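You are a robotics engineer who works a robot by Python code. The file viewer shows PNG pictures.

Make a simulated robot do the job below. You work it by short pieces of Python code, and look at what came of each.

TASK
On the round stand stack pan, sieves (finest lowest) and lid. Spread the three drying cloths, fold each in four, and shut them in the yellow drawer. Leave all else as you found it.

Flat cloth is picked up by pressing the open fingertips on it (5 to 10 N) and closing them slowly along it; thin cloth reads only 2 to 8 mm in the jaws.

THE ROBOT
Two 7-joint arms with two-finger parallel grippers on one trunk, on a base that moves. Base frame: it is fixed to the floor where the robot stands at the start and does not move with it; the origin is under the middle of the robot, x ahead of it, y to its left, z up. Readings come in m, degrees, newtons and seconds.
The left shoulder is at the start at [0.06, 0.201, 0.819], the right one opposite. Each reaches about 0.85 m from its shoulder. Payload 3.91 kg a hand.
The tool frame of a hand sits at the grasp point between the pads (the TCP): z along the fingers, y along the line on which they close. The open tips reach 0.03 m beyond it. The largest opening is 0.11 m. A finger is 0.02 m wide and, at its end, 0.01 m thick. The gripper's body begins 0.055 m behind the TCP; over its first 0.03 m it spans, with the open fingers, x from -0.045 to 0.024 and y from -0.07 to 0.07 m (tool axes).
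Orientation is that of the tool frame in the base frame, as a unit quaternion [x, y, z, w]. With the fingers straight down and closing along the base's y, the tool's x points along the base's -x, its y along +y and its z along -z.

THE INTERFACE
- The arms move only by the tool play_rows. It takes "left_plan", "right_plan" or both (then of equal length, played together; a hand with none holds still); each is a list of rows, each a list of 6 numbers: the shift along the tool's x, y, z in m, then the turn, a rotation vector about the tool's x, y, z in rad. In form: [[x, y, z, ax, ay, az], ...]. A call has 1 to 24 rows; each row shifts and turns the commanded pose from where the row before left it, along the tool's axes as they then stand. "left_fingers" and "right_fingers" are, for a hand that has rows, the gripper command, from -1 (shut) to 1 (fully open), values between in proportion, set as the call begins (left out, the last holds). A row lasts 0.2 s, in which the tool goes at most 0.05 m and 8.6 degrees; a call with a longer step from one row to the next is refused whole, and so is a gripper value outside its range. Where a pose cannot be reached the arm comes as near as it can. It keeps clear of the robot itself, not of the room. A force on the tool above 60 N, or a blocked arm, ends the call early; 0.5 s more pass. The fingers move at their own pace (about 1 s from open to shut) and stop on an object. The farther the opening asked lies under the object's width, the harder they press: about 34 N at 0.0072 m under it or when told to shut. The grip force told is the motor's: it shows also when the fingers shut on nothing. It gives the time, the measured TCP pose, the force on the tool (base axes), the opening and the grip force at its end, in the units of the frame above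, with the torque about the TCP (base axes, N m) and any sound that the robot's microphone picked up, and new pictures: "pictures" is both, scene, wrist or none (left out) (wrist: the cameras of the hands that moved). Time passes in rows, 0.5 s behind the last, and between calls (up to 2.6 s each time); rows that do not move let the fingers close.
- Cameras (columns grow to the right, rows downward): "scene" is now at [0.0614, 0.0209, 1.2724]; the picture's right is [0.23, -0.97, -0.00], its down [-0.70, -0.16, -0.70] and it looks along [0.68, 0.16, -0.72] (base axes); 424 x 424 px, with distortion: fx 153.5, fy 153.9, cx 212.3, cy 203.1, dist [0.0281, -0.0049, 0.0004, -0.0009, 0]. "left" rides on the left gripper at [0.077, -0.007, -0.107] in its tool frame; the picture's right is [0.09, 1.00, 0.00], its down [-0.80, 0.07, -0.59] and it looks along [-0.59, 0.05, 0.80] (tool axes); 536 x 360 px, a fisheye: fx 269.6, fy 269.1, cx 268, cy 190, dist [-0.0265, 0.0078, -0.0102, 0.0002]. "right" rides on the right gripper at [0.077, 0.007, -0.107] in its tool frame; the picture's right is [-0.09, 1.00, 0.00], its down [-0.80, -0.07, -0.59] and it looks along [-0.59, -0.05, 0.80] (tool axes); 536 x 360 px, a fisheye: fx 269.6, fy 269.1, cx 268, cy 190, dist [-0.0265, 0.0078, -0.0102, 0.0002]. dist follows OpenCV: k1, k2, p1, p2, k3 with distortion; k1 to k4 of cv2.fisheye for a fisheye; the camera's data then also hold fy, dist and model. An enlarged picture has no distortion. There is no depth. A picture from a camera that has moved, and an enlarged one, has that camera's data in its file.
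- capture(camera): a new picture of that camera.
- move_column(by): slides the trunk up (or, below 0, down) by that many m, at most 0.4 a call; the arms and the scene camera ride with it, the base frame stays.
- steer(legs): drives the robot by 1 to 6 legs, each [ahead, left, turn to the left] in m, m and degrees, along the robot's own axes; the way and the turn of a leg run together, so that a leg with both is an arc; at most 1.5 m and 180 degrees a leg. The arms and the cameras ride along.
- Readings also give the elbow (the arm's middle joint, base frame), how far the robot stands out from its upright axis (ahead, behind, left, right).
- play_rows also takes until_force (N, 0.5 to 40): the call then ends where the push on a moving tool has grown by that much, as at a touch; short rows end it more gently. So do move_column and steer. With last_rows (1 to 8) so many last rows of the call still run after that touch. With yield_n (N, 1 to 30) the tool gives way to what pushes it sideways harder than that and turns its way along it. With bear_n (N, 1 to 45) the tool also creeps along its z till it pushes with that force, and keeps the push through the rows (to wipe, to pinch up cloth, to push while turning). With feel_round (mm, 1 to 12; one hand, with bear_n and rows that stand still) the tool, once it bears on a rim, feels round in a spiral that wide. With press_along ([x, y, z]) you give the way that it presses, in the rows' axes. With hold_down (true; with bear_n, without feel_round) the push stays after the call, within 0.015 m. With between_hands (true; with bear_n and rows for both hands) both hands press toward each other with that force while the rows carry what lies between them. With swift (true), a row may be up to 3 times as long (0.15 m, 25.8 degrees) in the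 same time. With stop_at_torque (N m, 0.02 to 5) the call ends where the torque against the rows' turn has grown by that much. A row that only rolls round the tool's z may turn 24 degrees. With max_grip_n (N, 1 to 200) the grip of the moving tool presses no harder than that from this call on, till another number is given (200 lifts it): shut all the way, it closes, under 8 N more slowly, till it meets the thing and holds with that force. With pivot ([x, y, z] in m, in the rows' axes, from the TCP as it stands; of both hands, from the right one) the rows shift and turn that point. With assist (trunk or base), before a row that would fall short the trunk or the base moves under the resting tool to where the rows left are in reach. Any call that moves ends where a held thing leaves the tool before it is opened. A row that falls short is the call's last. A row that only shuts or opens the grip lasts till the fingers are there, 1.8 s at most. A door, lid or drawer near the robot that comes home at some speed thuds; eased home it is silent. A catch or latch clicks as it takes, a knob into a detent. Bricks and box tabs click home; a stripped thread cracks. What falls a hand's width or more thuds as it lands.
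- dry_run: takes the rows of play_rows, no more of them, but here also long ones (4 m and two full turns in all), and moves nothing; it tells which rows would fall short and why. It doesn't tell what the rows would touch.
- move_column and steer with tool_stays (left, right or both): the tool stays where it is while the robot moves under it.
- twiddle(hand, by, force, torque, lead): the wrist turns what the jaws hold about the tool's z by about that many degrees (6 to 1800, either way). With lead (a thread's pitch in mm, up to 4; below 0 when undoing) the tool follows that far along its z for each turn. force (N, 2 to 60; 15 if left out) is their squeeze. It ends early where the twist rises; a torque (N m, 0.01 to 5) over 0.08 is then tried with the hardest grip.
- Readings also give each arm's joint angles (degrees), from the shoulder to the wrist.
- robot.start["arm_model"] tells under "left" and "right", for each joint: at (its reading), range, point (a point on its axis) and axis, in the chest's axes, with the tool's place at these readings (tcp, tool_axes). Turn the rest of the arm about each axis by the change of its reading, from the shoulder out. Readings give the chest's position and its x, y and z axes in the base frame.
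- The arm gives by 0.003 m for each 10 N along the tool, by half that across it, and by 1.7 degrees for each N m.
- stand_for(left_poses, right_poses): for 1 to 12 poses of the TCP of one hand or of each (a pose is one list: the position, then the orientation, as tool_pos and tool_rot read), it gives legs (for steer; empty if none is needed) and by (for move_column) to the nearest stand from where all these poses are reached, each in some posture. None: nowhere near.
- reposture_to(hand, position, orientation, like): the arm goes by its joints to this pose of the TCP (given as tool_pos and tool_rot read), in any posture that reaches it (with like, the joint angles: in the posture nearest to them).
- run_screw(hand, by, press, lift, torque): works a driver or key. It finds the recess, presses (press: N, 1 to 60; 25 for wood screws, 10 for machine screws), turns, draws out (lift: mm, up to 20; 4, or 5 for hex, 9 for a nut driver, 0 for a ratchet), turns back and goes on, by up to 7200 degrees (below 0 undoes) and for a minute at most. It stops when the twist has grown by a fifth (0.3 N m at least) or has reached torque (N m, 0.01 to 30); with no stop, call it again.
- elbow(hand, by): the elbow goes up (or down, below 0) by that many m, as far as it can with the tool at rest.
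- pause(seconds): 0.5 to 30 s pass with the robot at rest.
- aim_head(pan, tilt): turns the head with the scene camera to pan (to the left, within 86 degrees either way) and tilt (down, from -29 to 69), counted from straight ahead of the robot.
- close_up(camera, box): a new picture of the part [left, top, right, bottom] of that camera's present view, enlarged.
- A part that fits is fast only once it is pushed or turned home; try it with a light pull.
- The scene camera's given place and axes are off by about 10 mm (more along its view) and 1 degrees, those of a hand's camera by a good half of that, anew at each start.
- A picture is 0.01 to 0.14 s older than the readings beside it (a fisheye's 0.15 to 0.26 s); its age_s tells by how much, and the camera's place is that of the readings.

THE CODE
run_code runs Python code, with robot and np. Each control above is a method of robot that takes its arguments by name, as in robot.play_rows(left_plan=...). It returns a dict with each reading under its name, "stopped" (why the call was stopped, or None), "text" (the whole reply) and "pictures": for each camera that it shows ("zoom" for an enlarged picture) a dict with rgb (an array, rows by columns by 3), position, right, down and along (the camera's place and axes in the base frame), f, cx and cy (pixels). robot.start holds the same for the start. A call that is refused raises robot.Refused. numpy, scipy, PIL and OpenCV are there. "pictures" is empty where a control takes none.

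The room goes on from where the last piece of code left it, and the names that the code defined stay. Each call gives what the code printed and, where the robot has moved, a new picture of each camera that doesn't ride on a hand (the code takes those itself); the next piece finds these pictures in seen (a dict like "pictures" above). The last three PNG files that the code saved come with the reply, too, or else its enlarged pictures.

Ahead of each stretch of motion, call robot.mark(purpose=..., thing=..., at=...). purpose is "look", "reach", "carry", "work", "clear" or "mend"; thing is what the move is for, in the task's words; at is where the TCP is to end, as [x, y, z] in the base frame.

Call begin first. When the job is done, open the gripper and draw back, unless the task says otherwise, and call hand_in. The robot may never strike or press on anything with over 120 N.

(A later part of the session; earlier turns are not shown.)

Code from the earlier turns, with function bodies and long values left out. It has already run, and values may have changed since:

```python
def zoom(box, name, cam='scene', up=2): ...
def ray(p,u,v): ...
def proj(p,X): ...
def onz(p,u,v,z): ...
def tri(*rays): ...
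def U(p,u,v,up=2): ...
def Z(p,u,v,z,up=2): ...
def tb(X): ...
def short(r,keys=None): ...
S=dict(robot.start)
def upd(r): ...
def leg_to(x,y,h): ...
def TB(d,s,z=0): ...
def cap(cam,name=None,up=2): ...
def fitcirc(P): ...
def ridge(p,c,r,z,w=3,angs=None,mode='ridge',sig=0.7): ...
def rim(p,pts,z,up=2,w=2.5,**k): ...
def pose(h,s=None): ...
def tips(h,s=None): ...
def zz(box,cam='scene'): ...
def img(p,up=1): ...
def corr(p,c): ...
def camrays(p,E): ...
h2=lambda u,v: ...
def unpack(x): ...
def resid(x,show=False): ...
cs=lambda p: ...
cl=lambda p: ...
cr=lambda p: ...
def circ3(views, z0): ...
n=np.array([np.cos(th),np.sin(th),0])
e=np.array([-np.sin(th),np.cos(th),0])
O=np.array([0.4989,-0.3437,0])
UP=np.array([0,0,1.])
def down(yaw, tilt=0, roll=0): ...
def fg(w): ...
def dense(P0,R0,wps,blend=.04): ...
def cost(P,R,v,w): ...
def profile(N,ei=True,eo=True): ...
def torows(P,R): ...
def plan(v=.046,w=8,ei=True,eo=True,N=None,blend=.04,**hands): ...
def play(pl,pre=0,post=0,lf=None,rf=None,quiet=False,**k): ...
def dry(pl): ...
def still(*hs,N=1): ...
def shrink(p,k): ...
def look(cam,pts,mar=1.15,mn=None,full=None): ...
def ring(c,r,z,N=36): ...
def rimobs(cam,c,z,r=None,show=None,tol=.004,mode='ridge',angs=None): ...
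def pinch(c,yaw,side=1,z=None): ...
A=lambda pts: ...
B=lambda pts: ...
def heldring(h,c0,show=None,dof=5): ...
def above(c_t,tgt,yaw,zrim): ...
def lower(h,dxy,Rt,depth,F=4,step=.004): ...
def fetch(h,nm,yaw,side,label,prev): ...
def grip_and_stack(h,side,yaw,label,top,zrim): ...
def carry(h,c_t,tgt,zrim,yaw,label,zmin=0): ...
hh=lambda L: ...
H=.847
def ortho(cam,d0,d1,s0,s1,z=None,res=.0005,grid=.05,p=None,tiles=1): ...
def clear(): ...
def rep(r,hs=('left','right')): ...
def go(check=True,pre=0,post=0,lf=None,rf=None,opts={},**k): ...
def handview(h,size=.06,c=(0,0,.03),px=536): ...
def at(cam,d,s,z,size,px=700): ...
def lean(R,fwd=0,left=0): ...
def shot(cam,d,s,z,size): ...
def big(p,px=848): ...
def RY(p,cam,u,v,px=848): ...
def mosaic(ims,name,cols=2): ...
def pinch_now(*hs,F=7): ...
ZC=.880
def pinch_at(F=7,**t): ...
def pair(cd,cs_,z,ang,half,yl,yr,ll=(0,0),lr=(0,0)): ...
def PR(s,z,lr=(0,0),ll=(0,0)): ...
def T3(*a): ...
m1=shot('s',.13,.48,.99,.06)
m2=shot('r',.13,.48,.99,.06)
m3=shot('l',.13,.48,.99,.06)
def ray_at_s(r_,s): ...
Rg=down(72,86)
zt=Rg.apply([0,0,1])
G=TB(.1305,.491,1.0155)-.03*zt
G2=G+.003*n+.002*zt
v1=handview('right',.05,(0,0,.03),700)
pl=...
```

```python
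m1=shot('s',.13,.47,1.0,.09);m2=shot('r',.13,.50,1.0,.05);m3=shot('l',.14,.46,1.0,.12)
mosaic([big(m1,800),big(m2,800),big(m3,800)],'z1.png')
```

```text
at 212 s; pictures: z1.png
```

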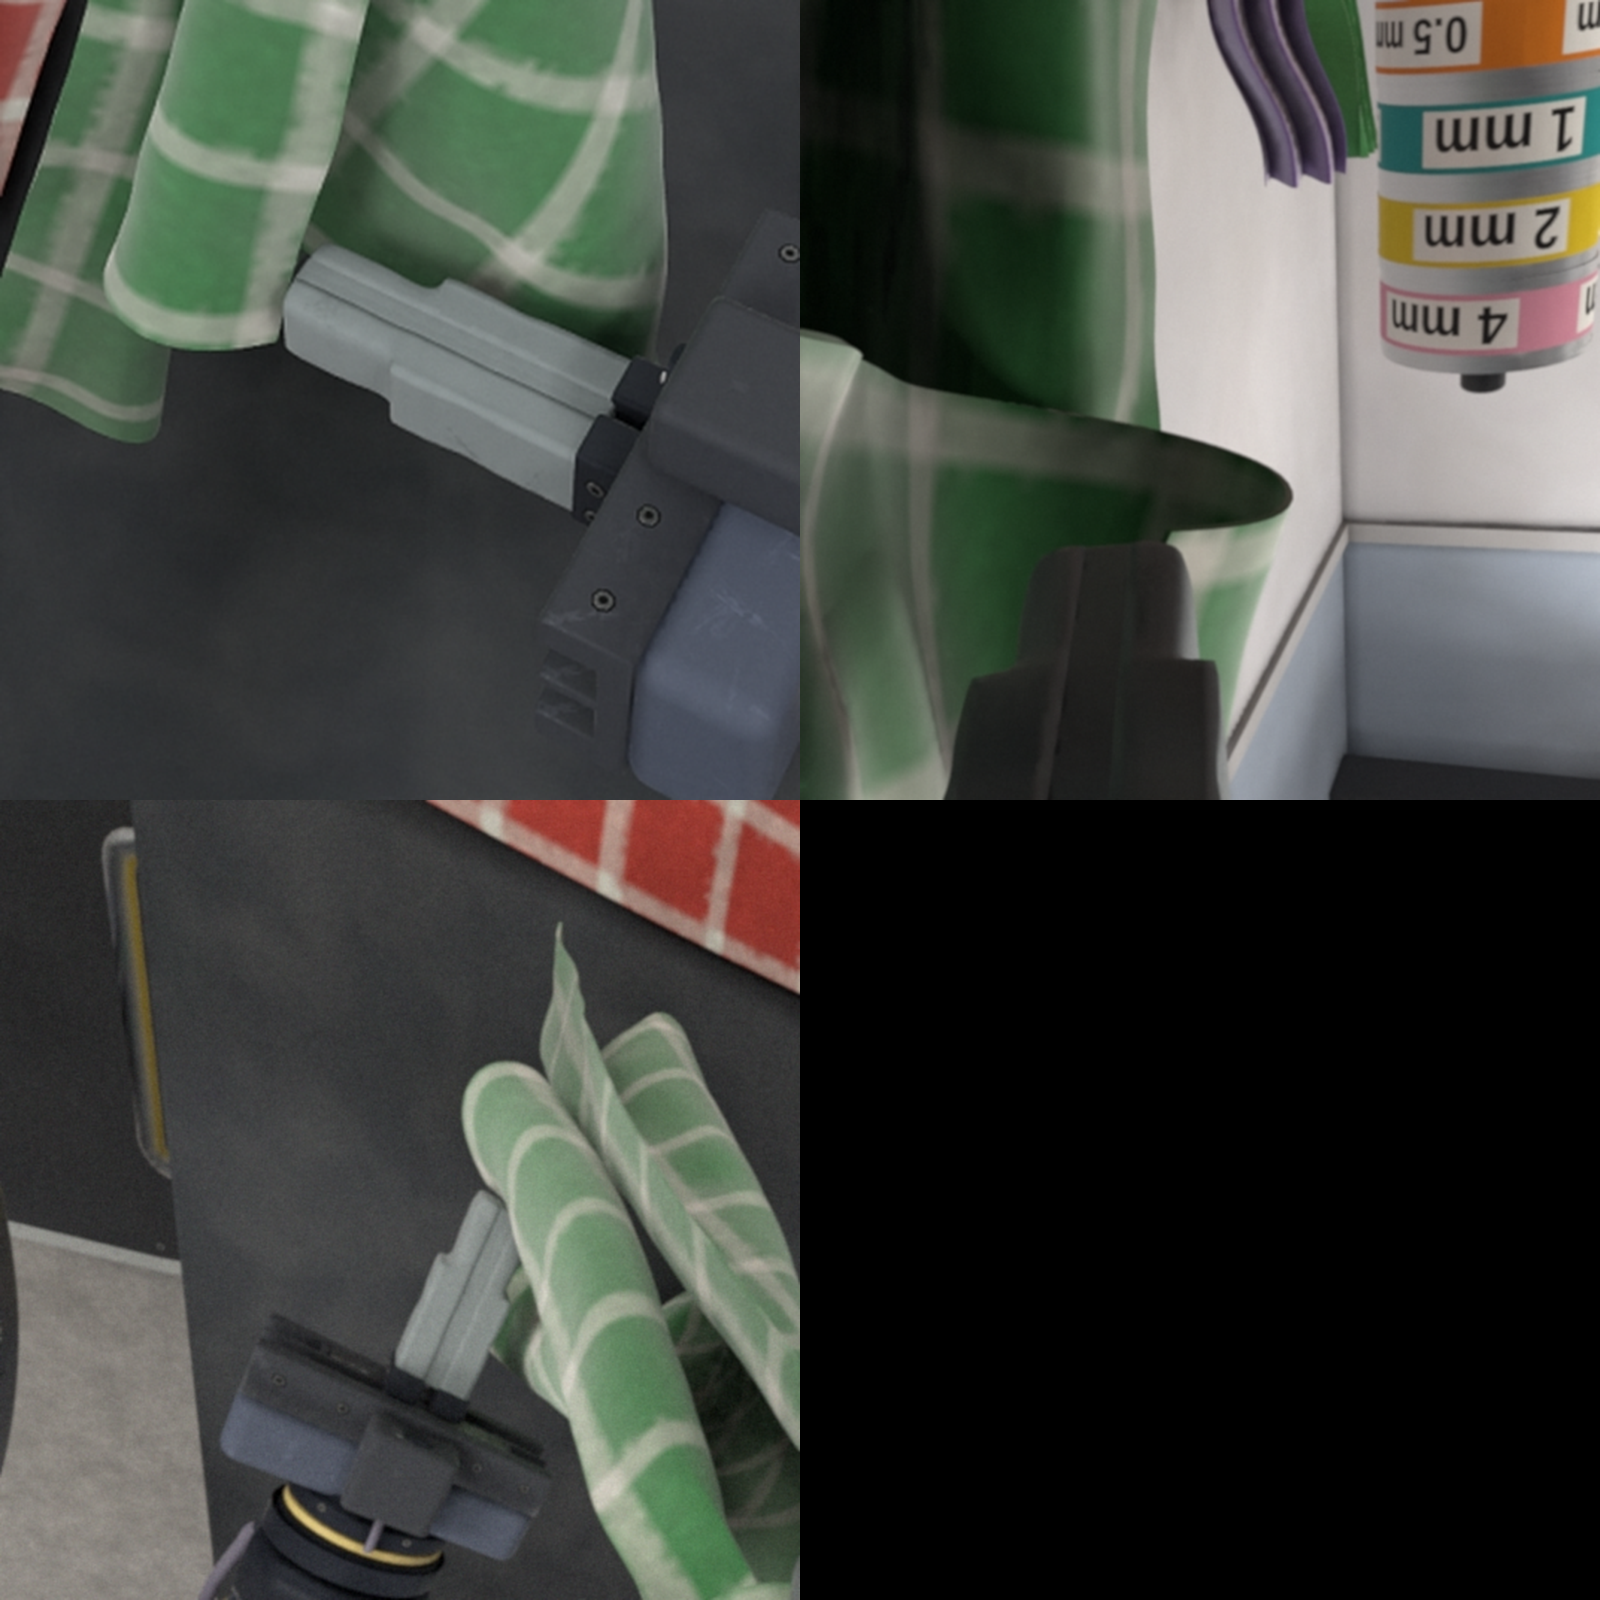

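```python
robot.mark(purpose='mend',thing='green drying cloth',at=G2.tolist())
r=play(still('right',N=6),rf=.04)
m1=shot('s',.13,.47,1.0,.06);m2=shot('r',.13,.49,1.01,.04);m3=shot('l',.14,.47,1.0,.07)
mosaic([big(m1,800),big(m2,800),big(m3,800)],'z1.png')
```

```text
t 213.9 stopped: None
   right tb [0.1246 0.4648 1.0171] gap 0.04 F [0.4, 0.5, 0.3] T [-0.03, 0.01, 0.0] j [52.7, 92.9, 78.3, 132.8, 50.0, -19.3, -153.7]
at 214 s; pictures: scene, z1.png
```

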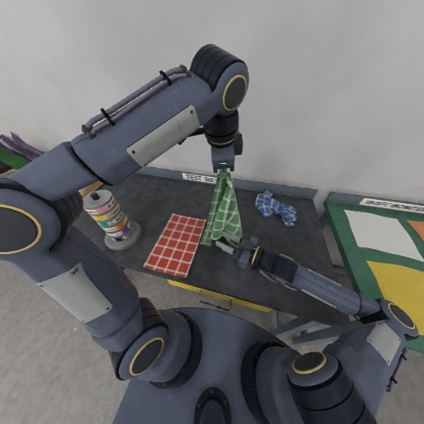

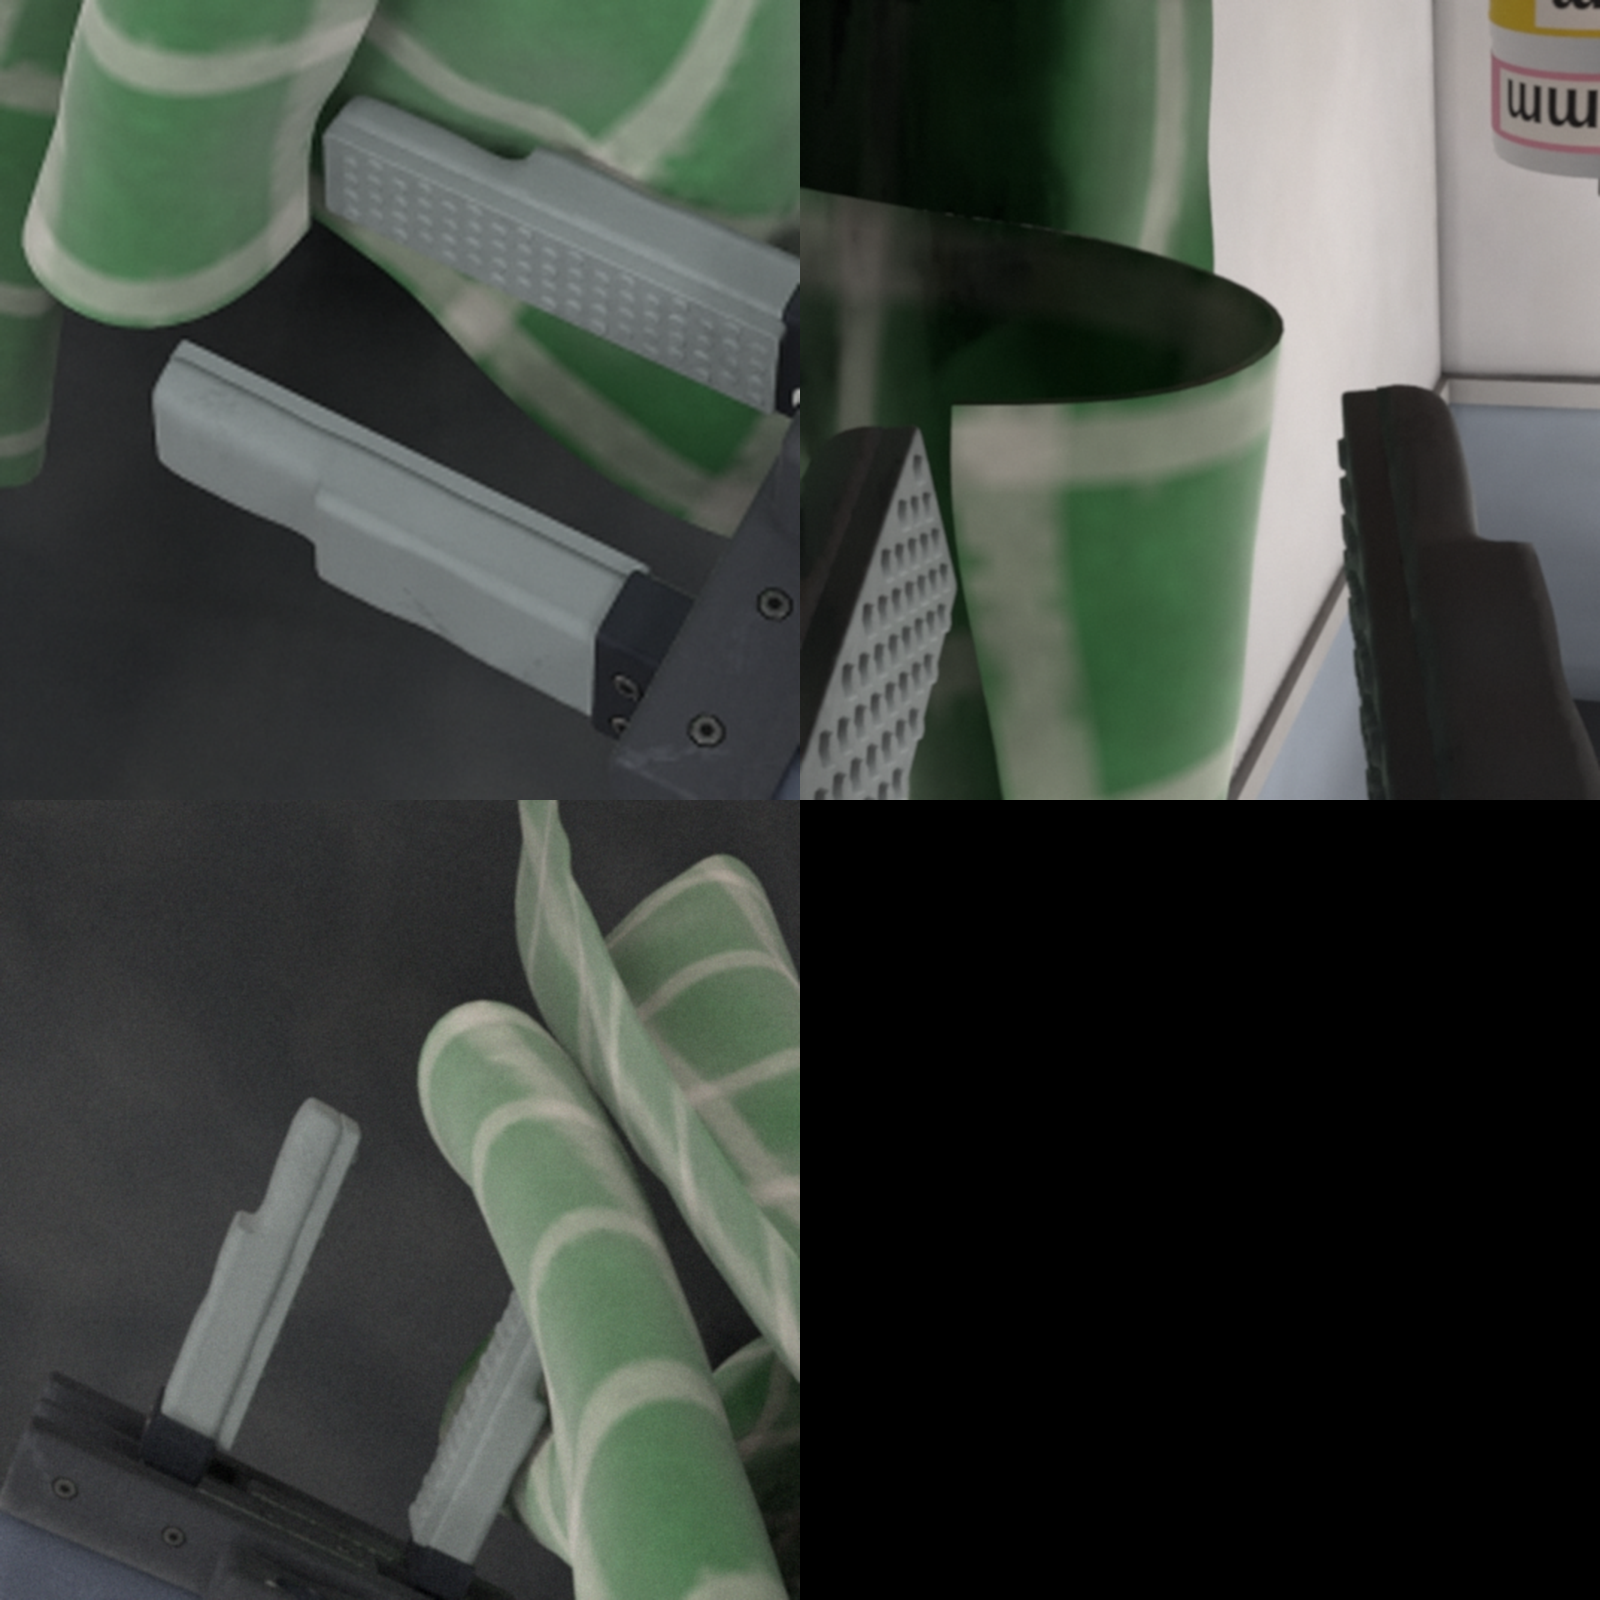

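```python
G3=G2+.006*n-.008*UP-.004*zt
r=go(v=.005,right=[(G3,Rg)],post=3)
m1=shot('s',.13,.47,1.0,.06);m2=shot('r',.13,.49,1.01,.04)
mosaic([big(m1,800),big(m2,800)],'z1.png')
```

```text
t 215.0 stopped: None
   right tb [0.1292 0.46   1.0096] gap 0.04 F [0.4, 0.5, 0.4] T [-0.04, 0.03, 0.0] j [53.4, 90.3, 75.6, 131.9, 46.9, -15.0, -150.9]
at 216 s; pictures: scene, z1.png
```

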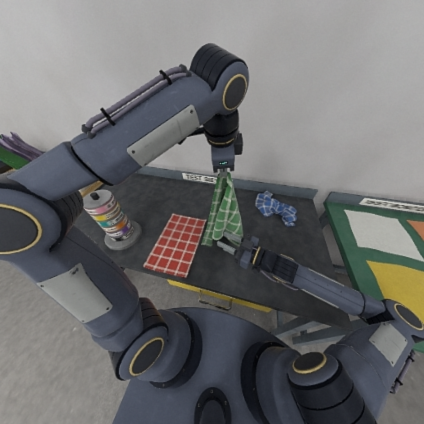

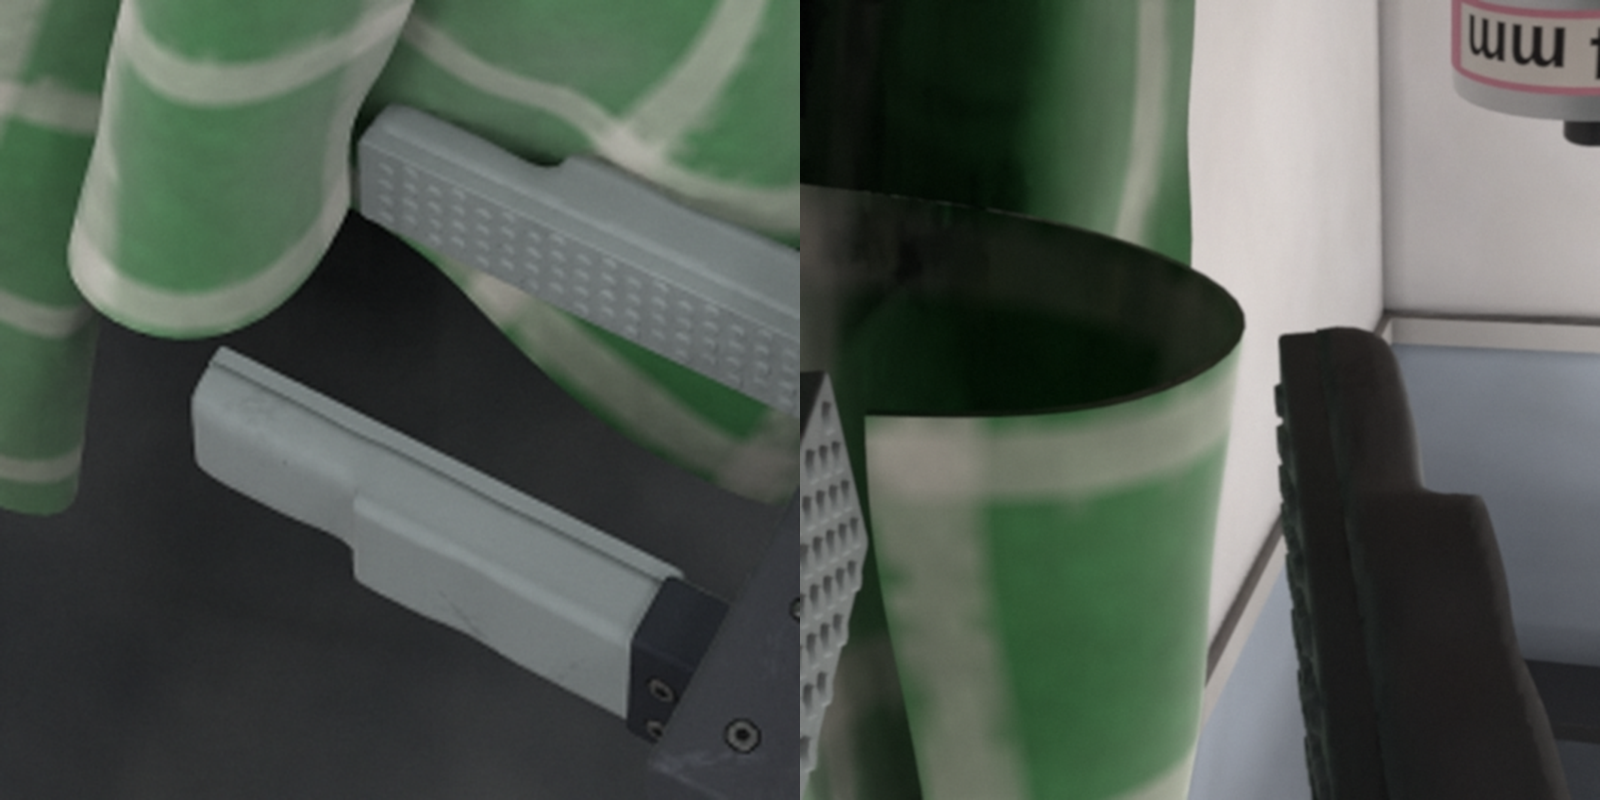

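```python
G4=G2-.002*n-.034*UP
r=go(v=.012,right=[(G4-.006*zt,Rg)],post=4)
m1=shot('s',.13,.47,1.0,.06);m2=shot('r',.13,.49,1.005,.04)
mosaic([big(m1,800),big(m2,800)],'z1.png');print(tb(np.array(S['right_elbow'])))
```

```text
t 217.6 stopped: None
   right tb [0.1214 0.4587 0.9842] gap 0.04 F [0.3, 0.5, 0.5] T [-0.05, 0.03, 0.0] j [55.1, 91.5, 70.3, 132.3, 37.0, -12.7, -145.8]
[-0.0006 -0.0396  0.965 ]
at 218 s; pictures: scene, z1.png
```

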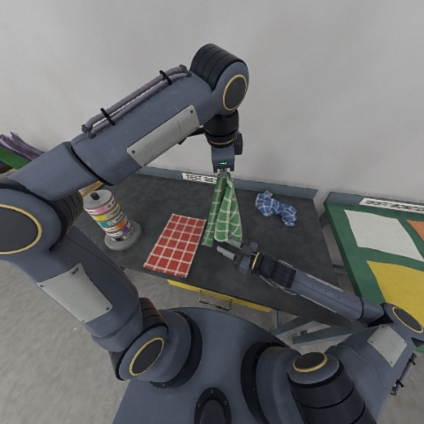

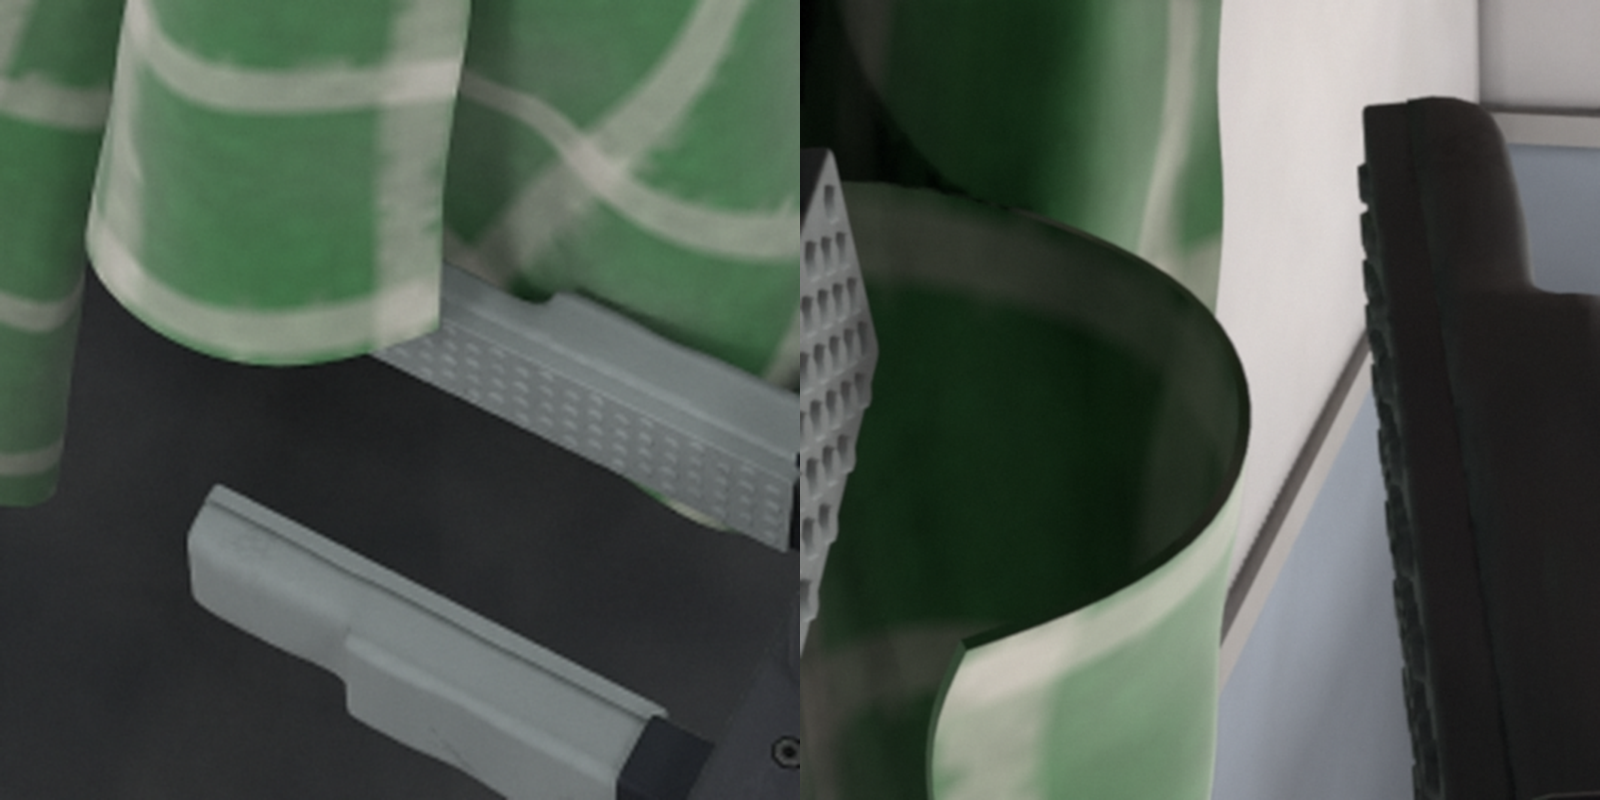

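```python
P,R=pose('right')
X=T3((m1,'s',440,330),(m2,'r',164,642));print('corner in tool',R.inv().apply(X-P))
X2=T3((m1,'s',290,365),(m2,'r',405,525));print('mid in tool',R.inv().apply(X2-P))
X3=T3((m1,'s',230,360),(m2,'r',440,470));print('mid2 in tool',R.inv().apply(X3-P))
```

```text
[0.1359 0.4646 1.0063] [0.001, 0.001]
corner in tool [-0.0228 -0.012   0.0084]
[0.1236 0.4853 1.0082] [0.0007, 0.0007]
mid in tool [-0.0258  0.0061  0.0241]
[0.1229 0.4939 1.0079] [0.0011, 0.0011]
mid2 in tool [-0.0262  0.0094  0.0321]
at 218 s; pictures: none, as the robot has not moved
```

```python
G5=P+R.apply([-.031,-.002,0])
robot.mark(purpose='reach',thing='green drying cloth',at=G5.tolist())
r=go(v=.012,right=[(G5,Rg)])
v1=handview('right',.04,(0,0,.02),700)
r=play(still('right'),rf=0)
mosaic([v1,handview('right',.04,(0,0,.02),700),big(shot('s',.13,.47,1.01,.06),700)],'z1.png',3)
```

```text
t 219.6 stopped: None
   right tb [0.1238 0.4604 1.0153] gap 0.04 F [0.2, 0.5, 0.1] T [-0.01, 0.0, -0.02] j [52.4, 87.4, 75.2, 133.1, 39.8, -14.7, -141.5]
t 220.7 stopped: None
   right tb [0.1237 0.4601 1.0149] gap 0.0019 F [0.7, 0.9, 0.6] T [-0.07, 0.03, 0.0] j [52.8, 87.9, 75.1, 133.1, 39.5, -14.4, -141.6]
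at 222 s; pictures: scene, z1.png
```

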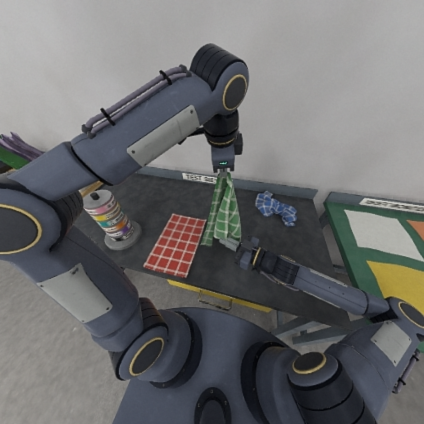

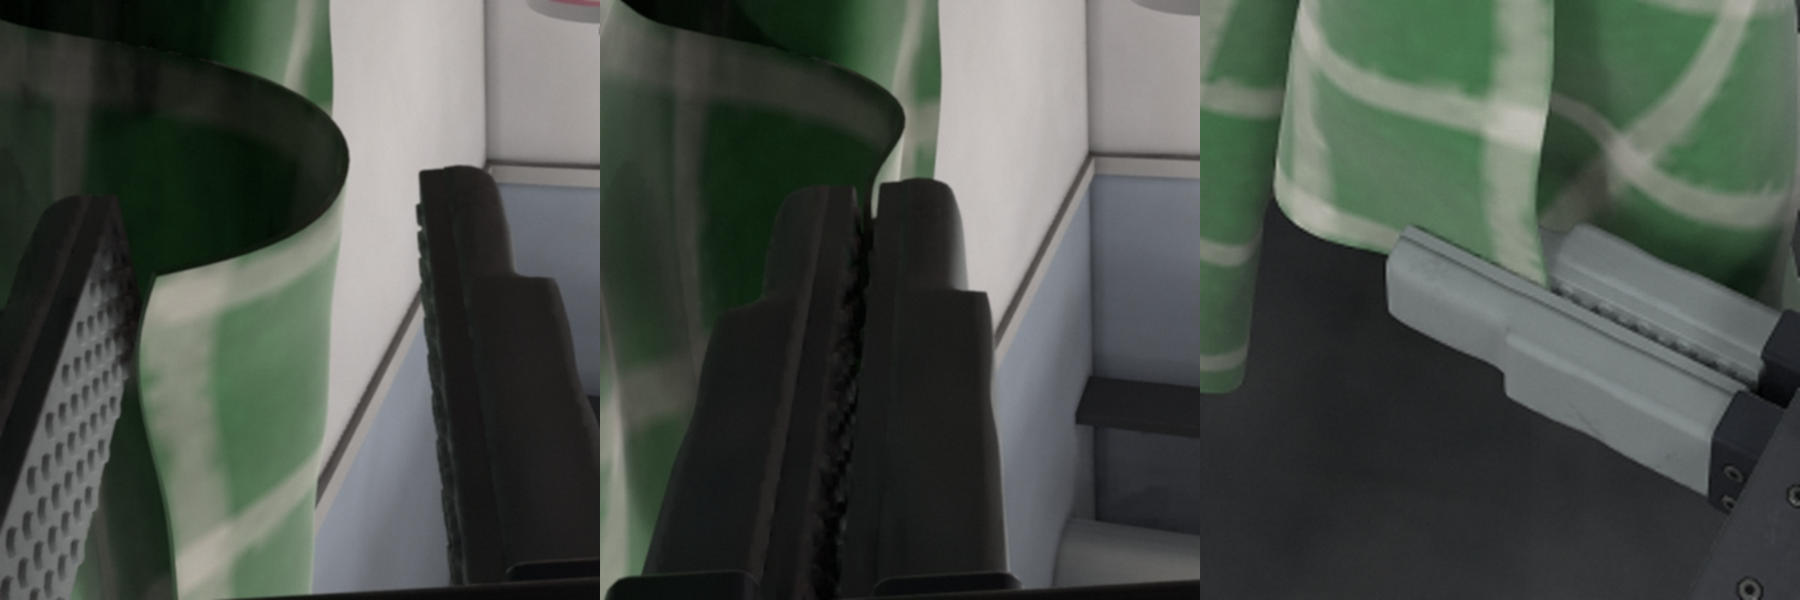

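```python
robot.mark(purpose='work',thing='green drying cloth',at=TB(-.005,.29,1.26).tolist())
r=go(v=.033,w=6.5,left=[(TB(.13,.52,1.295),lean(down(-80),15)),(TB(.06,.555,1.28),lean(down(-86),6)),(TB(-.005,.575,1.26),down(-90))],right=[(TB(.095,.395,1.08),down(78,60)),(TB(.04,.32,1.19),down(85,25)),(TB(-.005,.29,1.26),down(90))],post=2)
print(tb(np.array(S['right_elbow'])))
k1_=shot('s',.0,.43,1.08,.24);k2_=shot('r',.0,.43,1.0,.2);mosaic([big(k1_),big(k2_)],'z1.png')
```

```text
t 226.6 stopped: None
   left tb [-0.0049  0.5759  1.2587] gap 0.0022 F [0.1, -0.2, 0.1] T [0.0, 0.0, 0.03] j [-19.7, -9.9, 19.6, 95.2, -12.8, 106.3, -53.6]
   right tb [-0.0056  0.2909  1.2599] gap 0.0019 F [0.0, 0.6, 0.0] T [-0.07, 0.0, -0.05] j [45.0, -26.5, 62.6, 94.0, 3.9, 103.8, -75.3]
   left elbow [-0.2465  0.7538  1.375 ] axis-to-stack 0.415
[-0.3     0.2151  1.39  ]
at 227 s; pictures: scene, z1.png
```

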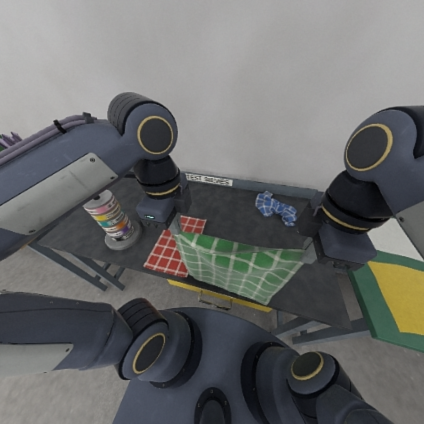

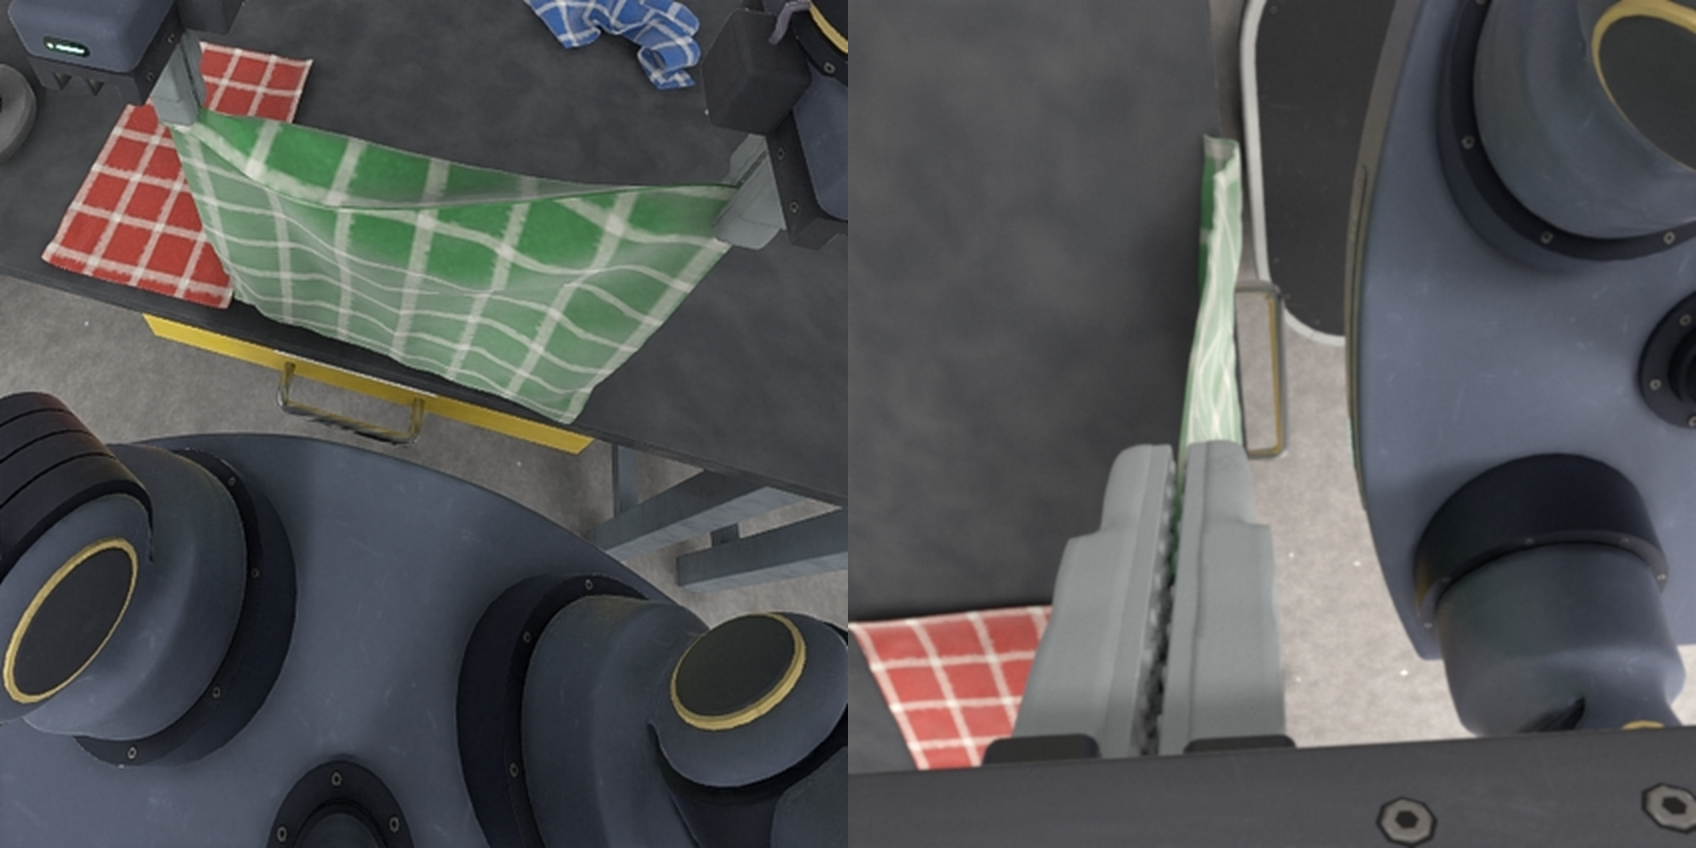

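```python
robot.mark(purpose='work',thing='green drying cloth',at=TB(.385,.283,ZC+.008).tolist())
wp=[(-.025,1.22),(-0.025,1.12),(.12,1.03),(.27,.945),(.38,ZC+.008)]
r=go(left=[(TB(d,.574,z),down(-90)) for d,z in wp],right=[(TB(d,.282,z),down(90)) for d,z in wp],v=.034,blend=.05)
ortho('s',-.03,.48,.2,.68,tiles=3,res=.0006).save('z1.png')
mosaic([handview('left',.07,px=700),handview('right',.07,px=700)],'z2.png')
```

```text
t 233.1 stopped: None
   left tb [0.381  0.573  0.8889] gap 0.0022 F [0.2, -0.2, 1.0] T [0.03, 0.06, 0.02] j [-2.4, 62.0, 6.2, 56.8, -27.9, 65.8, -71.9]
   right tb [0.3808 0.2824 0.8879] gap 0.0019 F [-0.3, 0.0, 0.9] T [0.04, -0.01, -0.04] j [1.4, 64.5, 19.4, 55.7, -40.5, 69.6, -65.5]
   left elbow [0.106  0.6623 1.222 ] axis-to-stack 0.301
at 233 s; pictures: scene, z1.png, z2.png
```

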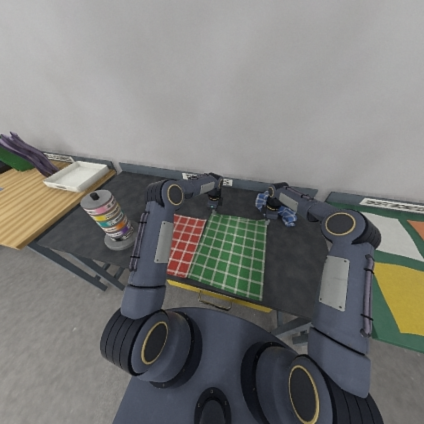

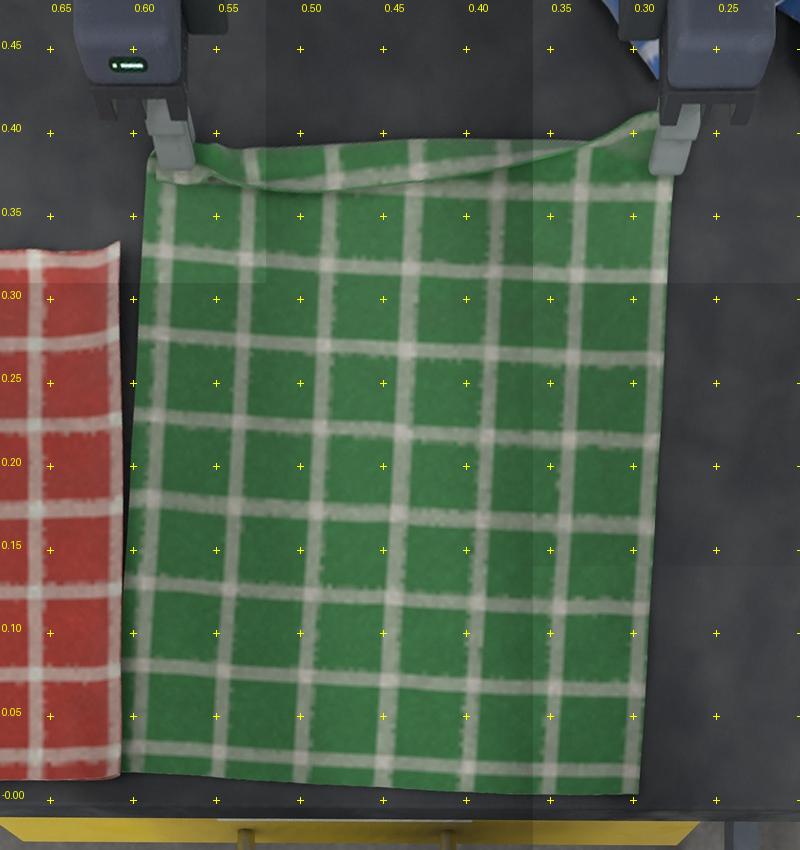

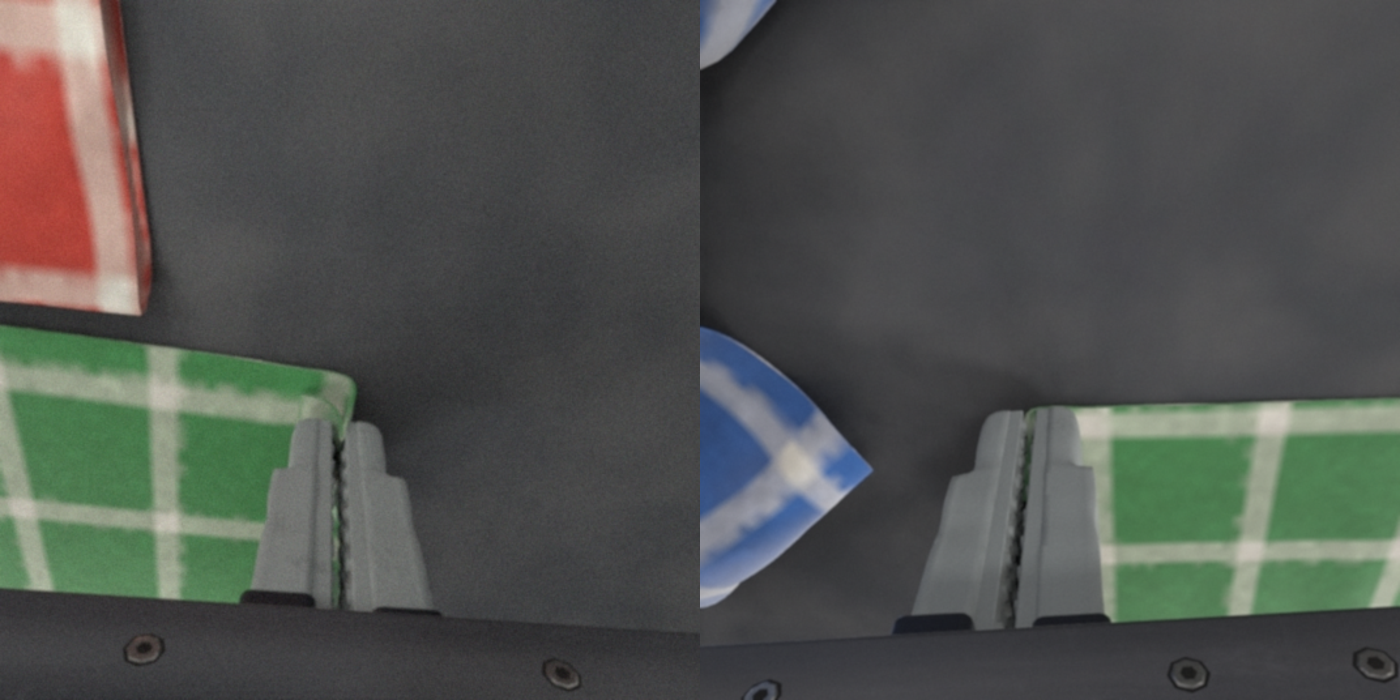

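```python
r=go(left=[(TB(.386,.560,ZC+.007),down(-90))],right=[(TB(.397,.268,ZC+.007),down(90))],v=.012)
robot.mark(purpose='clear',thing='green drying cloth',at=TB(.33,.28,ZC+.06).tolist())
r=go(left=[(TB(.392,.562,ZC+.045),down(-90)),(TB(.33,.575,ZC+.07),down(-90))],right=[(TB(.402,.266,ZC+.05),down(90)),(TB(.33,.275,ZC+.07),down(90))],v=.025,pre=2,blend=.02,lf=.036,rf=.03)
ortho('s',-.03,.48,.2,.68,tiles=3,res=.0005).save('z1.png')
```

```text
t 234.0 stopped: None
   left tb [0.3865 0.5597 0.8876] gap 0.0022 F [0.5, 0.3, 2.5] T [-0.05, 0.03, 0.02] j [-3.9, 63.9, 6.0, 54.0, -28.0, 67.1, -71.0]
   right tb [0.397  0.2679 0.8871] gap 0.0019 F [-0.2, 0.8, 1.1] T [0.03, -0.02, -0.04] j [2.1, 66.8, 19.4, 49.7, -40.0, 72.0, -68.5]
   left elbow [0.1108 0.6511 1.215 ] axis-to-stack 0.309
t 237.4 stopped: None
   left tb [0.3296 0.5757 0.9495] gap 0.0362 F [0.3, -0.1, 0.3] T [0.02, 0.06, 0.0] j [-4.0, 48.8, 6.6, 71.5, -27.3, 65.5, -68.7]
   right tb [0.3295 0.2748 0.9503] gap 0.03 F [-0.1, 0.4, 0.1] T [-0.05, 0.0, 0.0] j [3.0, 51.5, 22.4, 70.6, -39.8, 70.2, -61.0]
   left elbow [0.0617 0.6794 1.285 ] axis-to-stack 0.317
at 237 s; pictures: scene, z1.png
```

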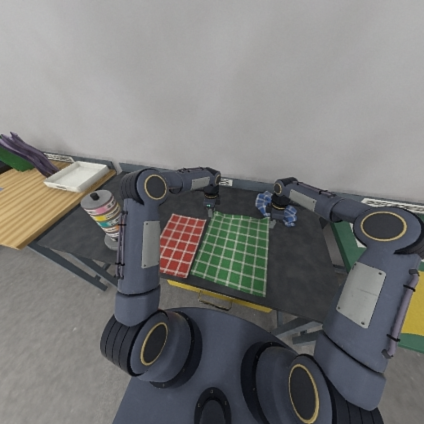

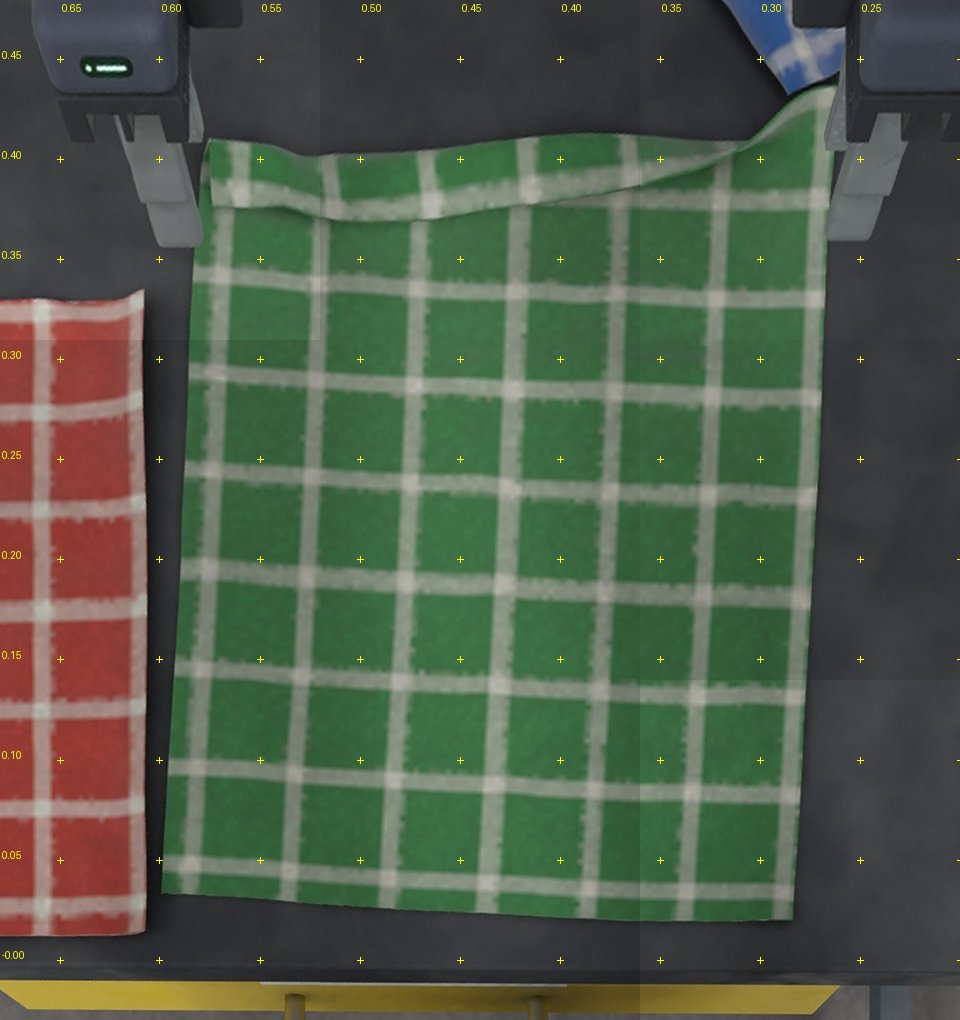

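```python
robot.mark(purpose='reach',thing='green drying cloth',at=TB(.2275,.285,ZC).tolist())
r=go(v=.03,blend=.02,lf=.044,rf=.044,left=[(TB(.245,.575,ZC+.04),down(-92.5)),(TB(.2395,.575,ZC+.006),down(-92.5))],right=[(TB(.233,.285,ZC+.04),down(87.5)),(TB(.2275,.285,ZC+.006),down(87.5))])
mosaic([ortho('l',.17,.31,.50,.64,res=.0002,grid=.02,z=H+.002),ortho('r',.16,.30,.22,.36,res=.0002,grid=.02,z=H+.002)],'z1.png')
```

```text
t 239.0 stopped: None
   left tb [0.2392 0.5754 0.8858] gap 0.0443 F [-0.1, -0.3, 0.4] T [0.04, 0.0, 0.01] j [-3.6, 43.4, 4.0, 96.9, -31.9, 46.7, -61.9]
   right tb [0.2277 0.2861 0.8858] gap 0.044 F [0.1, 0.4, 0.0] T [-0.04, 0.02, 0.0] j [3.2, 45.2, 18.2, 98.7, -44.1, 50.7, -44.9]
   left elbow [0.0395 0.6905 1.305 ] axis-to-stack 0.314
at 239 s; pictures: scene, z1.png
```

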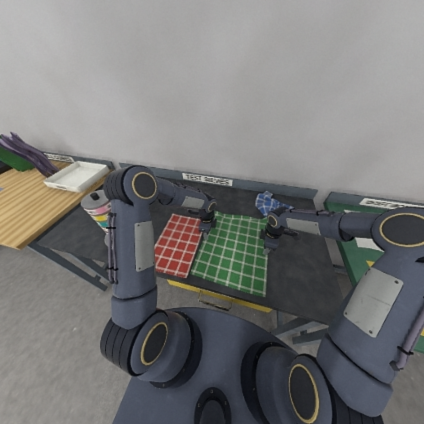

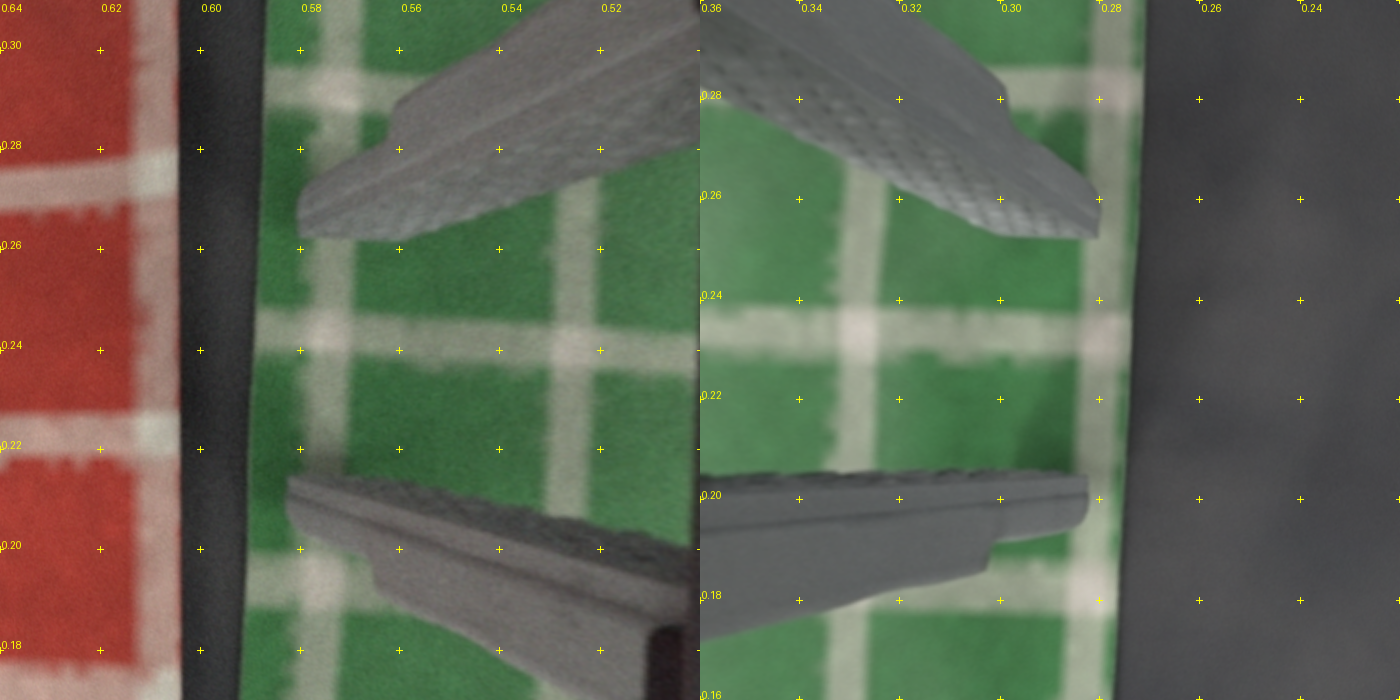

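```python
r=pinch_at(left=(.239,.5755),right=(.228,.286));assert min(S['left_finger_gap'],S['right_finger_gap'])>.0015
def pair(cd,cs_,z,ang,half,yl,yr,ll=(0,0),lr=(0,0)):
    a=np.radians(ang);u=np.array([-np.sin(a),np.cos(a)])*half;out=[]
    for sg,y,l in((1,yl,ll),(-1,yr,lr)):
        R=lean(down(y+ang),*l);out.append((TB(cd+sg*u[0],cs_+sg*u[1],z-.022)-R.apply([0,0,.022]),R))
    return out
HF=.1445
W=[pair(.2335,.428,.97,-2,HF,-90,90),pair(.225,.43,1.09,8,HF,-90,90),pair(.205,.48,1.115,35,HF,-90,90),pair(.188,.54,1.115,63,HF,-90,90,lr=(7,10)),pair(.172,.603,1.10,90,HF,-90,90,lr=(14,24))]
robot.mark(purpose='work',thing='green drying cloth',at=W[-1][1][0].tolist())
r=go(v=.04,w=7,left=[w[0] for w in W],right=[w[1] for w in W],post=2)
k1_=shot('s',.10,.60,.93,.12);k2_=shot('l',.03,.60,.90,.05);k3_=shot('r',.32,.60,.90,.05);mosaic([big(k1_),big(k2_),big(k3_)],'z1.png',3)
```

```text
touch z [0.881, 0.8813] [[0.4, -1.1, 4.3], [-0.3, 0.2, 6.2]] None
t 242.2 stopped: None
   left tb [0.2397 0.5749 0.8808] gap 0.0024 F [0.6, 0.5, 5.4] T [0.01, 0.07, 0.0] j [-3.6, 44.2, 3.9, 96.6, -32.2, 46.2, -61.9]
   right tb [0.2283 0.286  0.8812] gap 0.0024 F [-1.7, -0.2, 9.7] T [-0.02, 0.04, 0.0] j [3.3, 45.9, 17.9, 98.4, -44.4, 50.2, -44.9]
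   left elbow [0.0429 0.6892 1.302 ] axis-to-stack 0.313
t 247.2 stopped: None
   left tb [0.0273 0.6038 1.0976] gap 0.0024 F [0.9, -0.1, 0.1] T [-0.02, 0.03, -0.03] j [-13.8, -8.6, 8.9, 121.1, -17.5, 76.0, 28.4]
   right tb [0.312  0.5928 1.0952] gap 0.0024 F [-0.3, 0.5, -0.3] T [-0.03, 0.08, -0.03] j [-20.2, 60.6, 42.8, 53.7, -47.1, 66.1, -122.2]
   left elbow [-0.2407  0.747   1.3791] axis-to-stack 0.355
at 248 s; pictures: scene, z1.png
```

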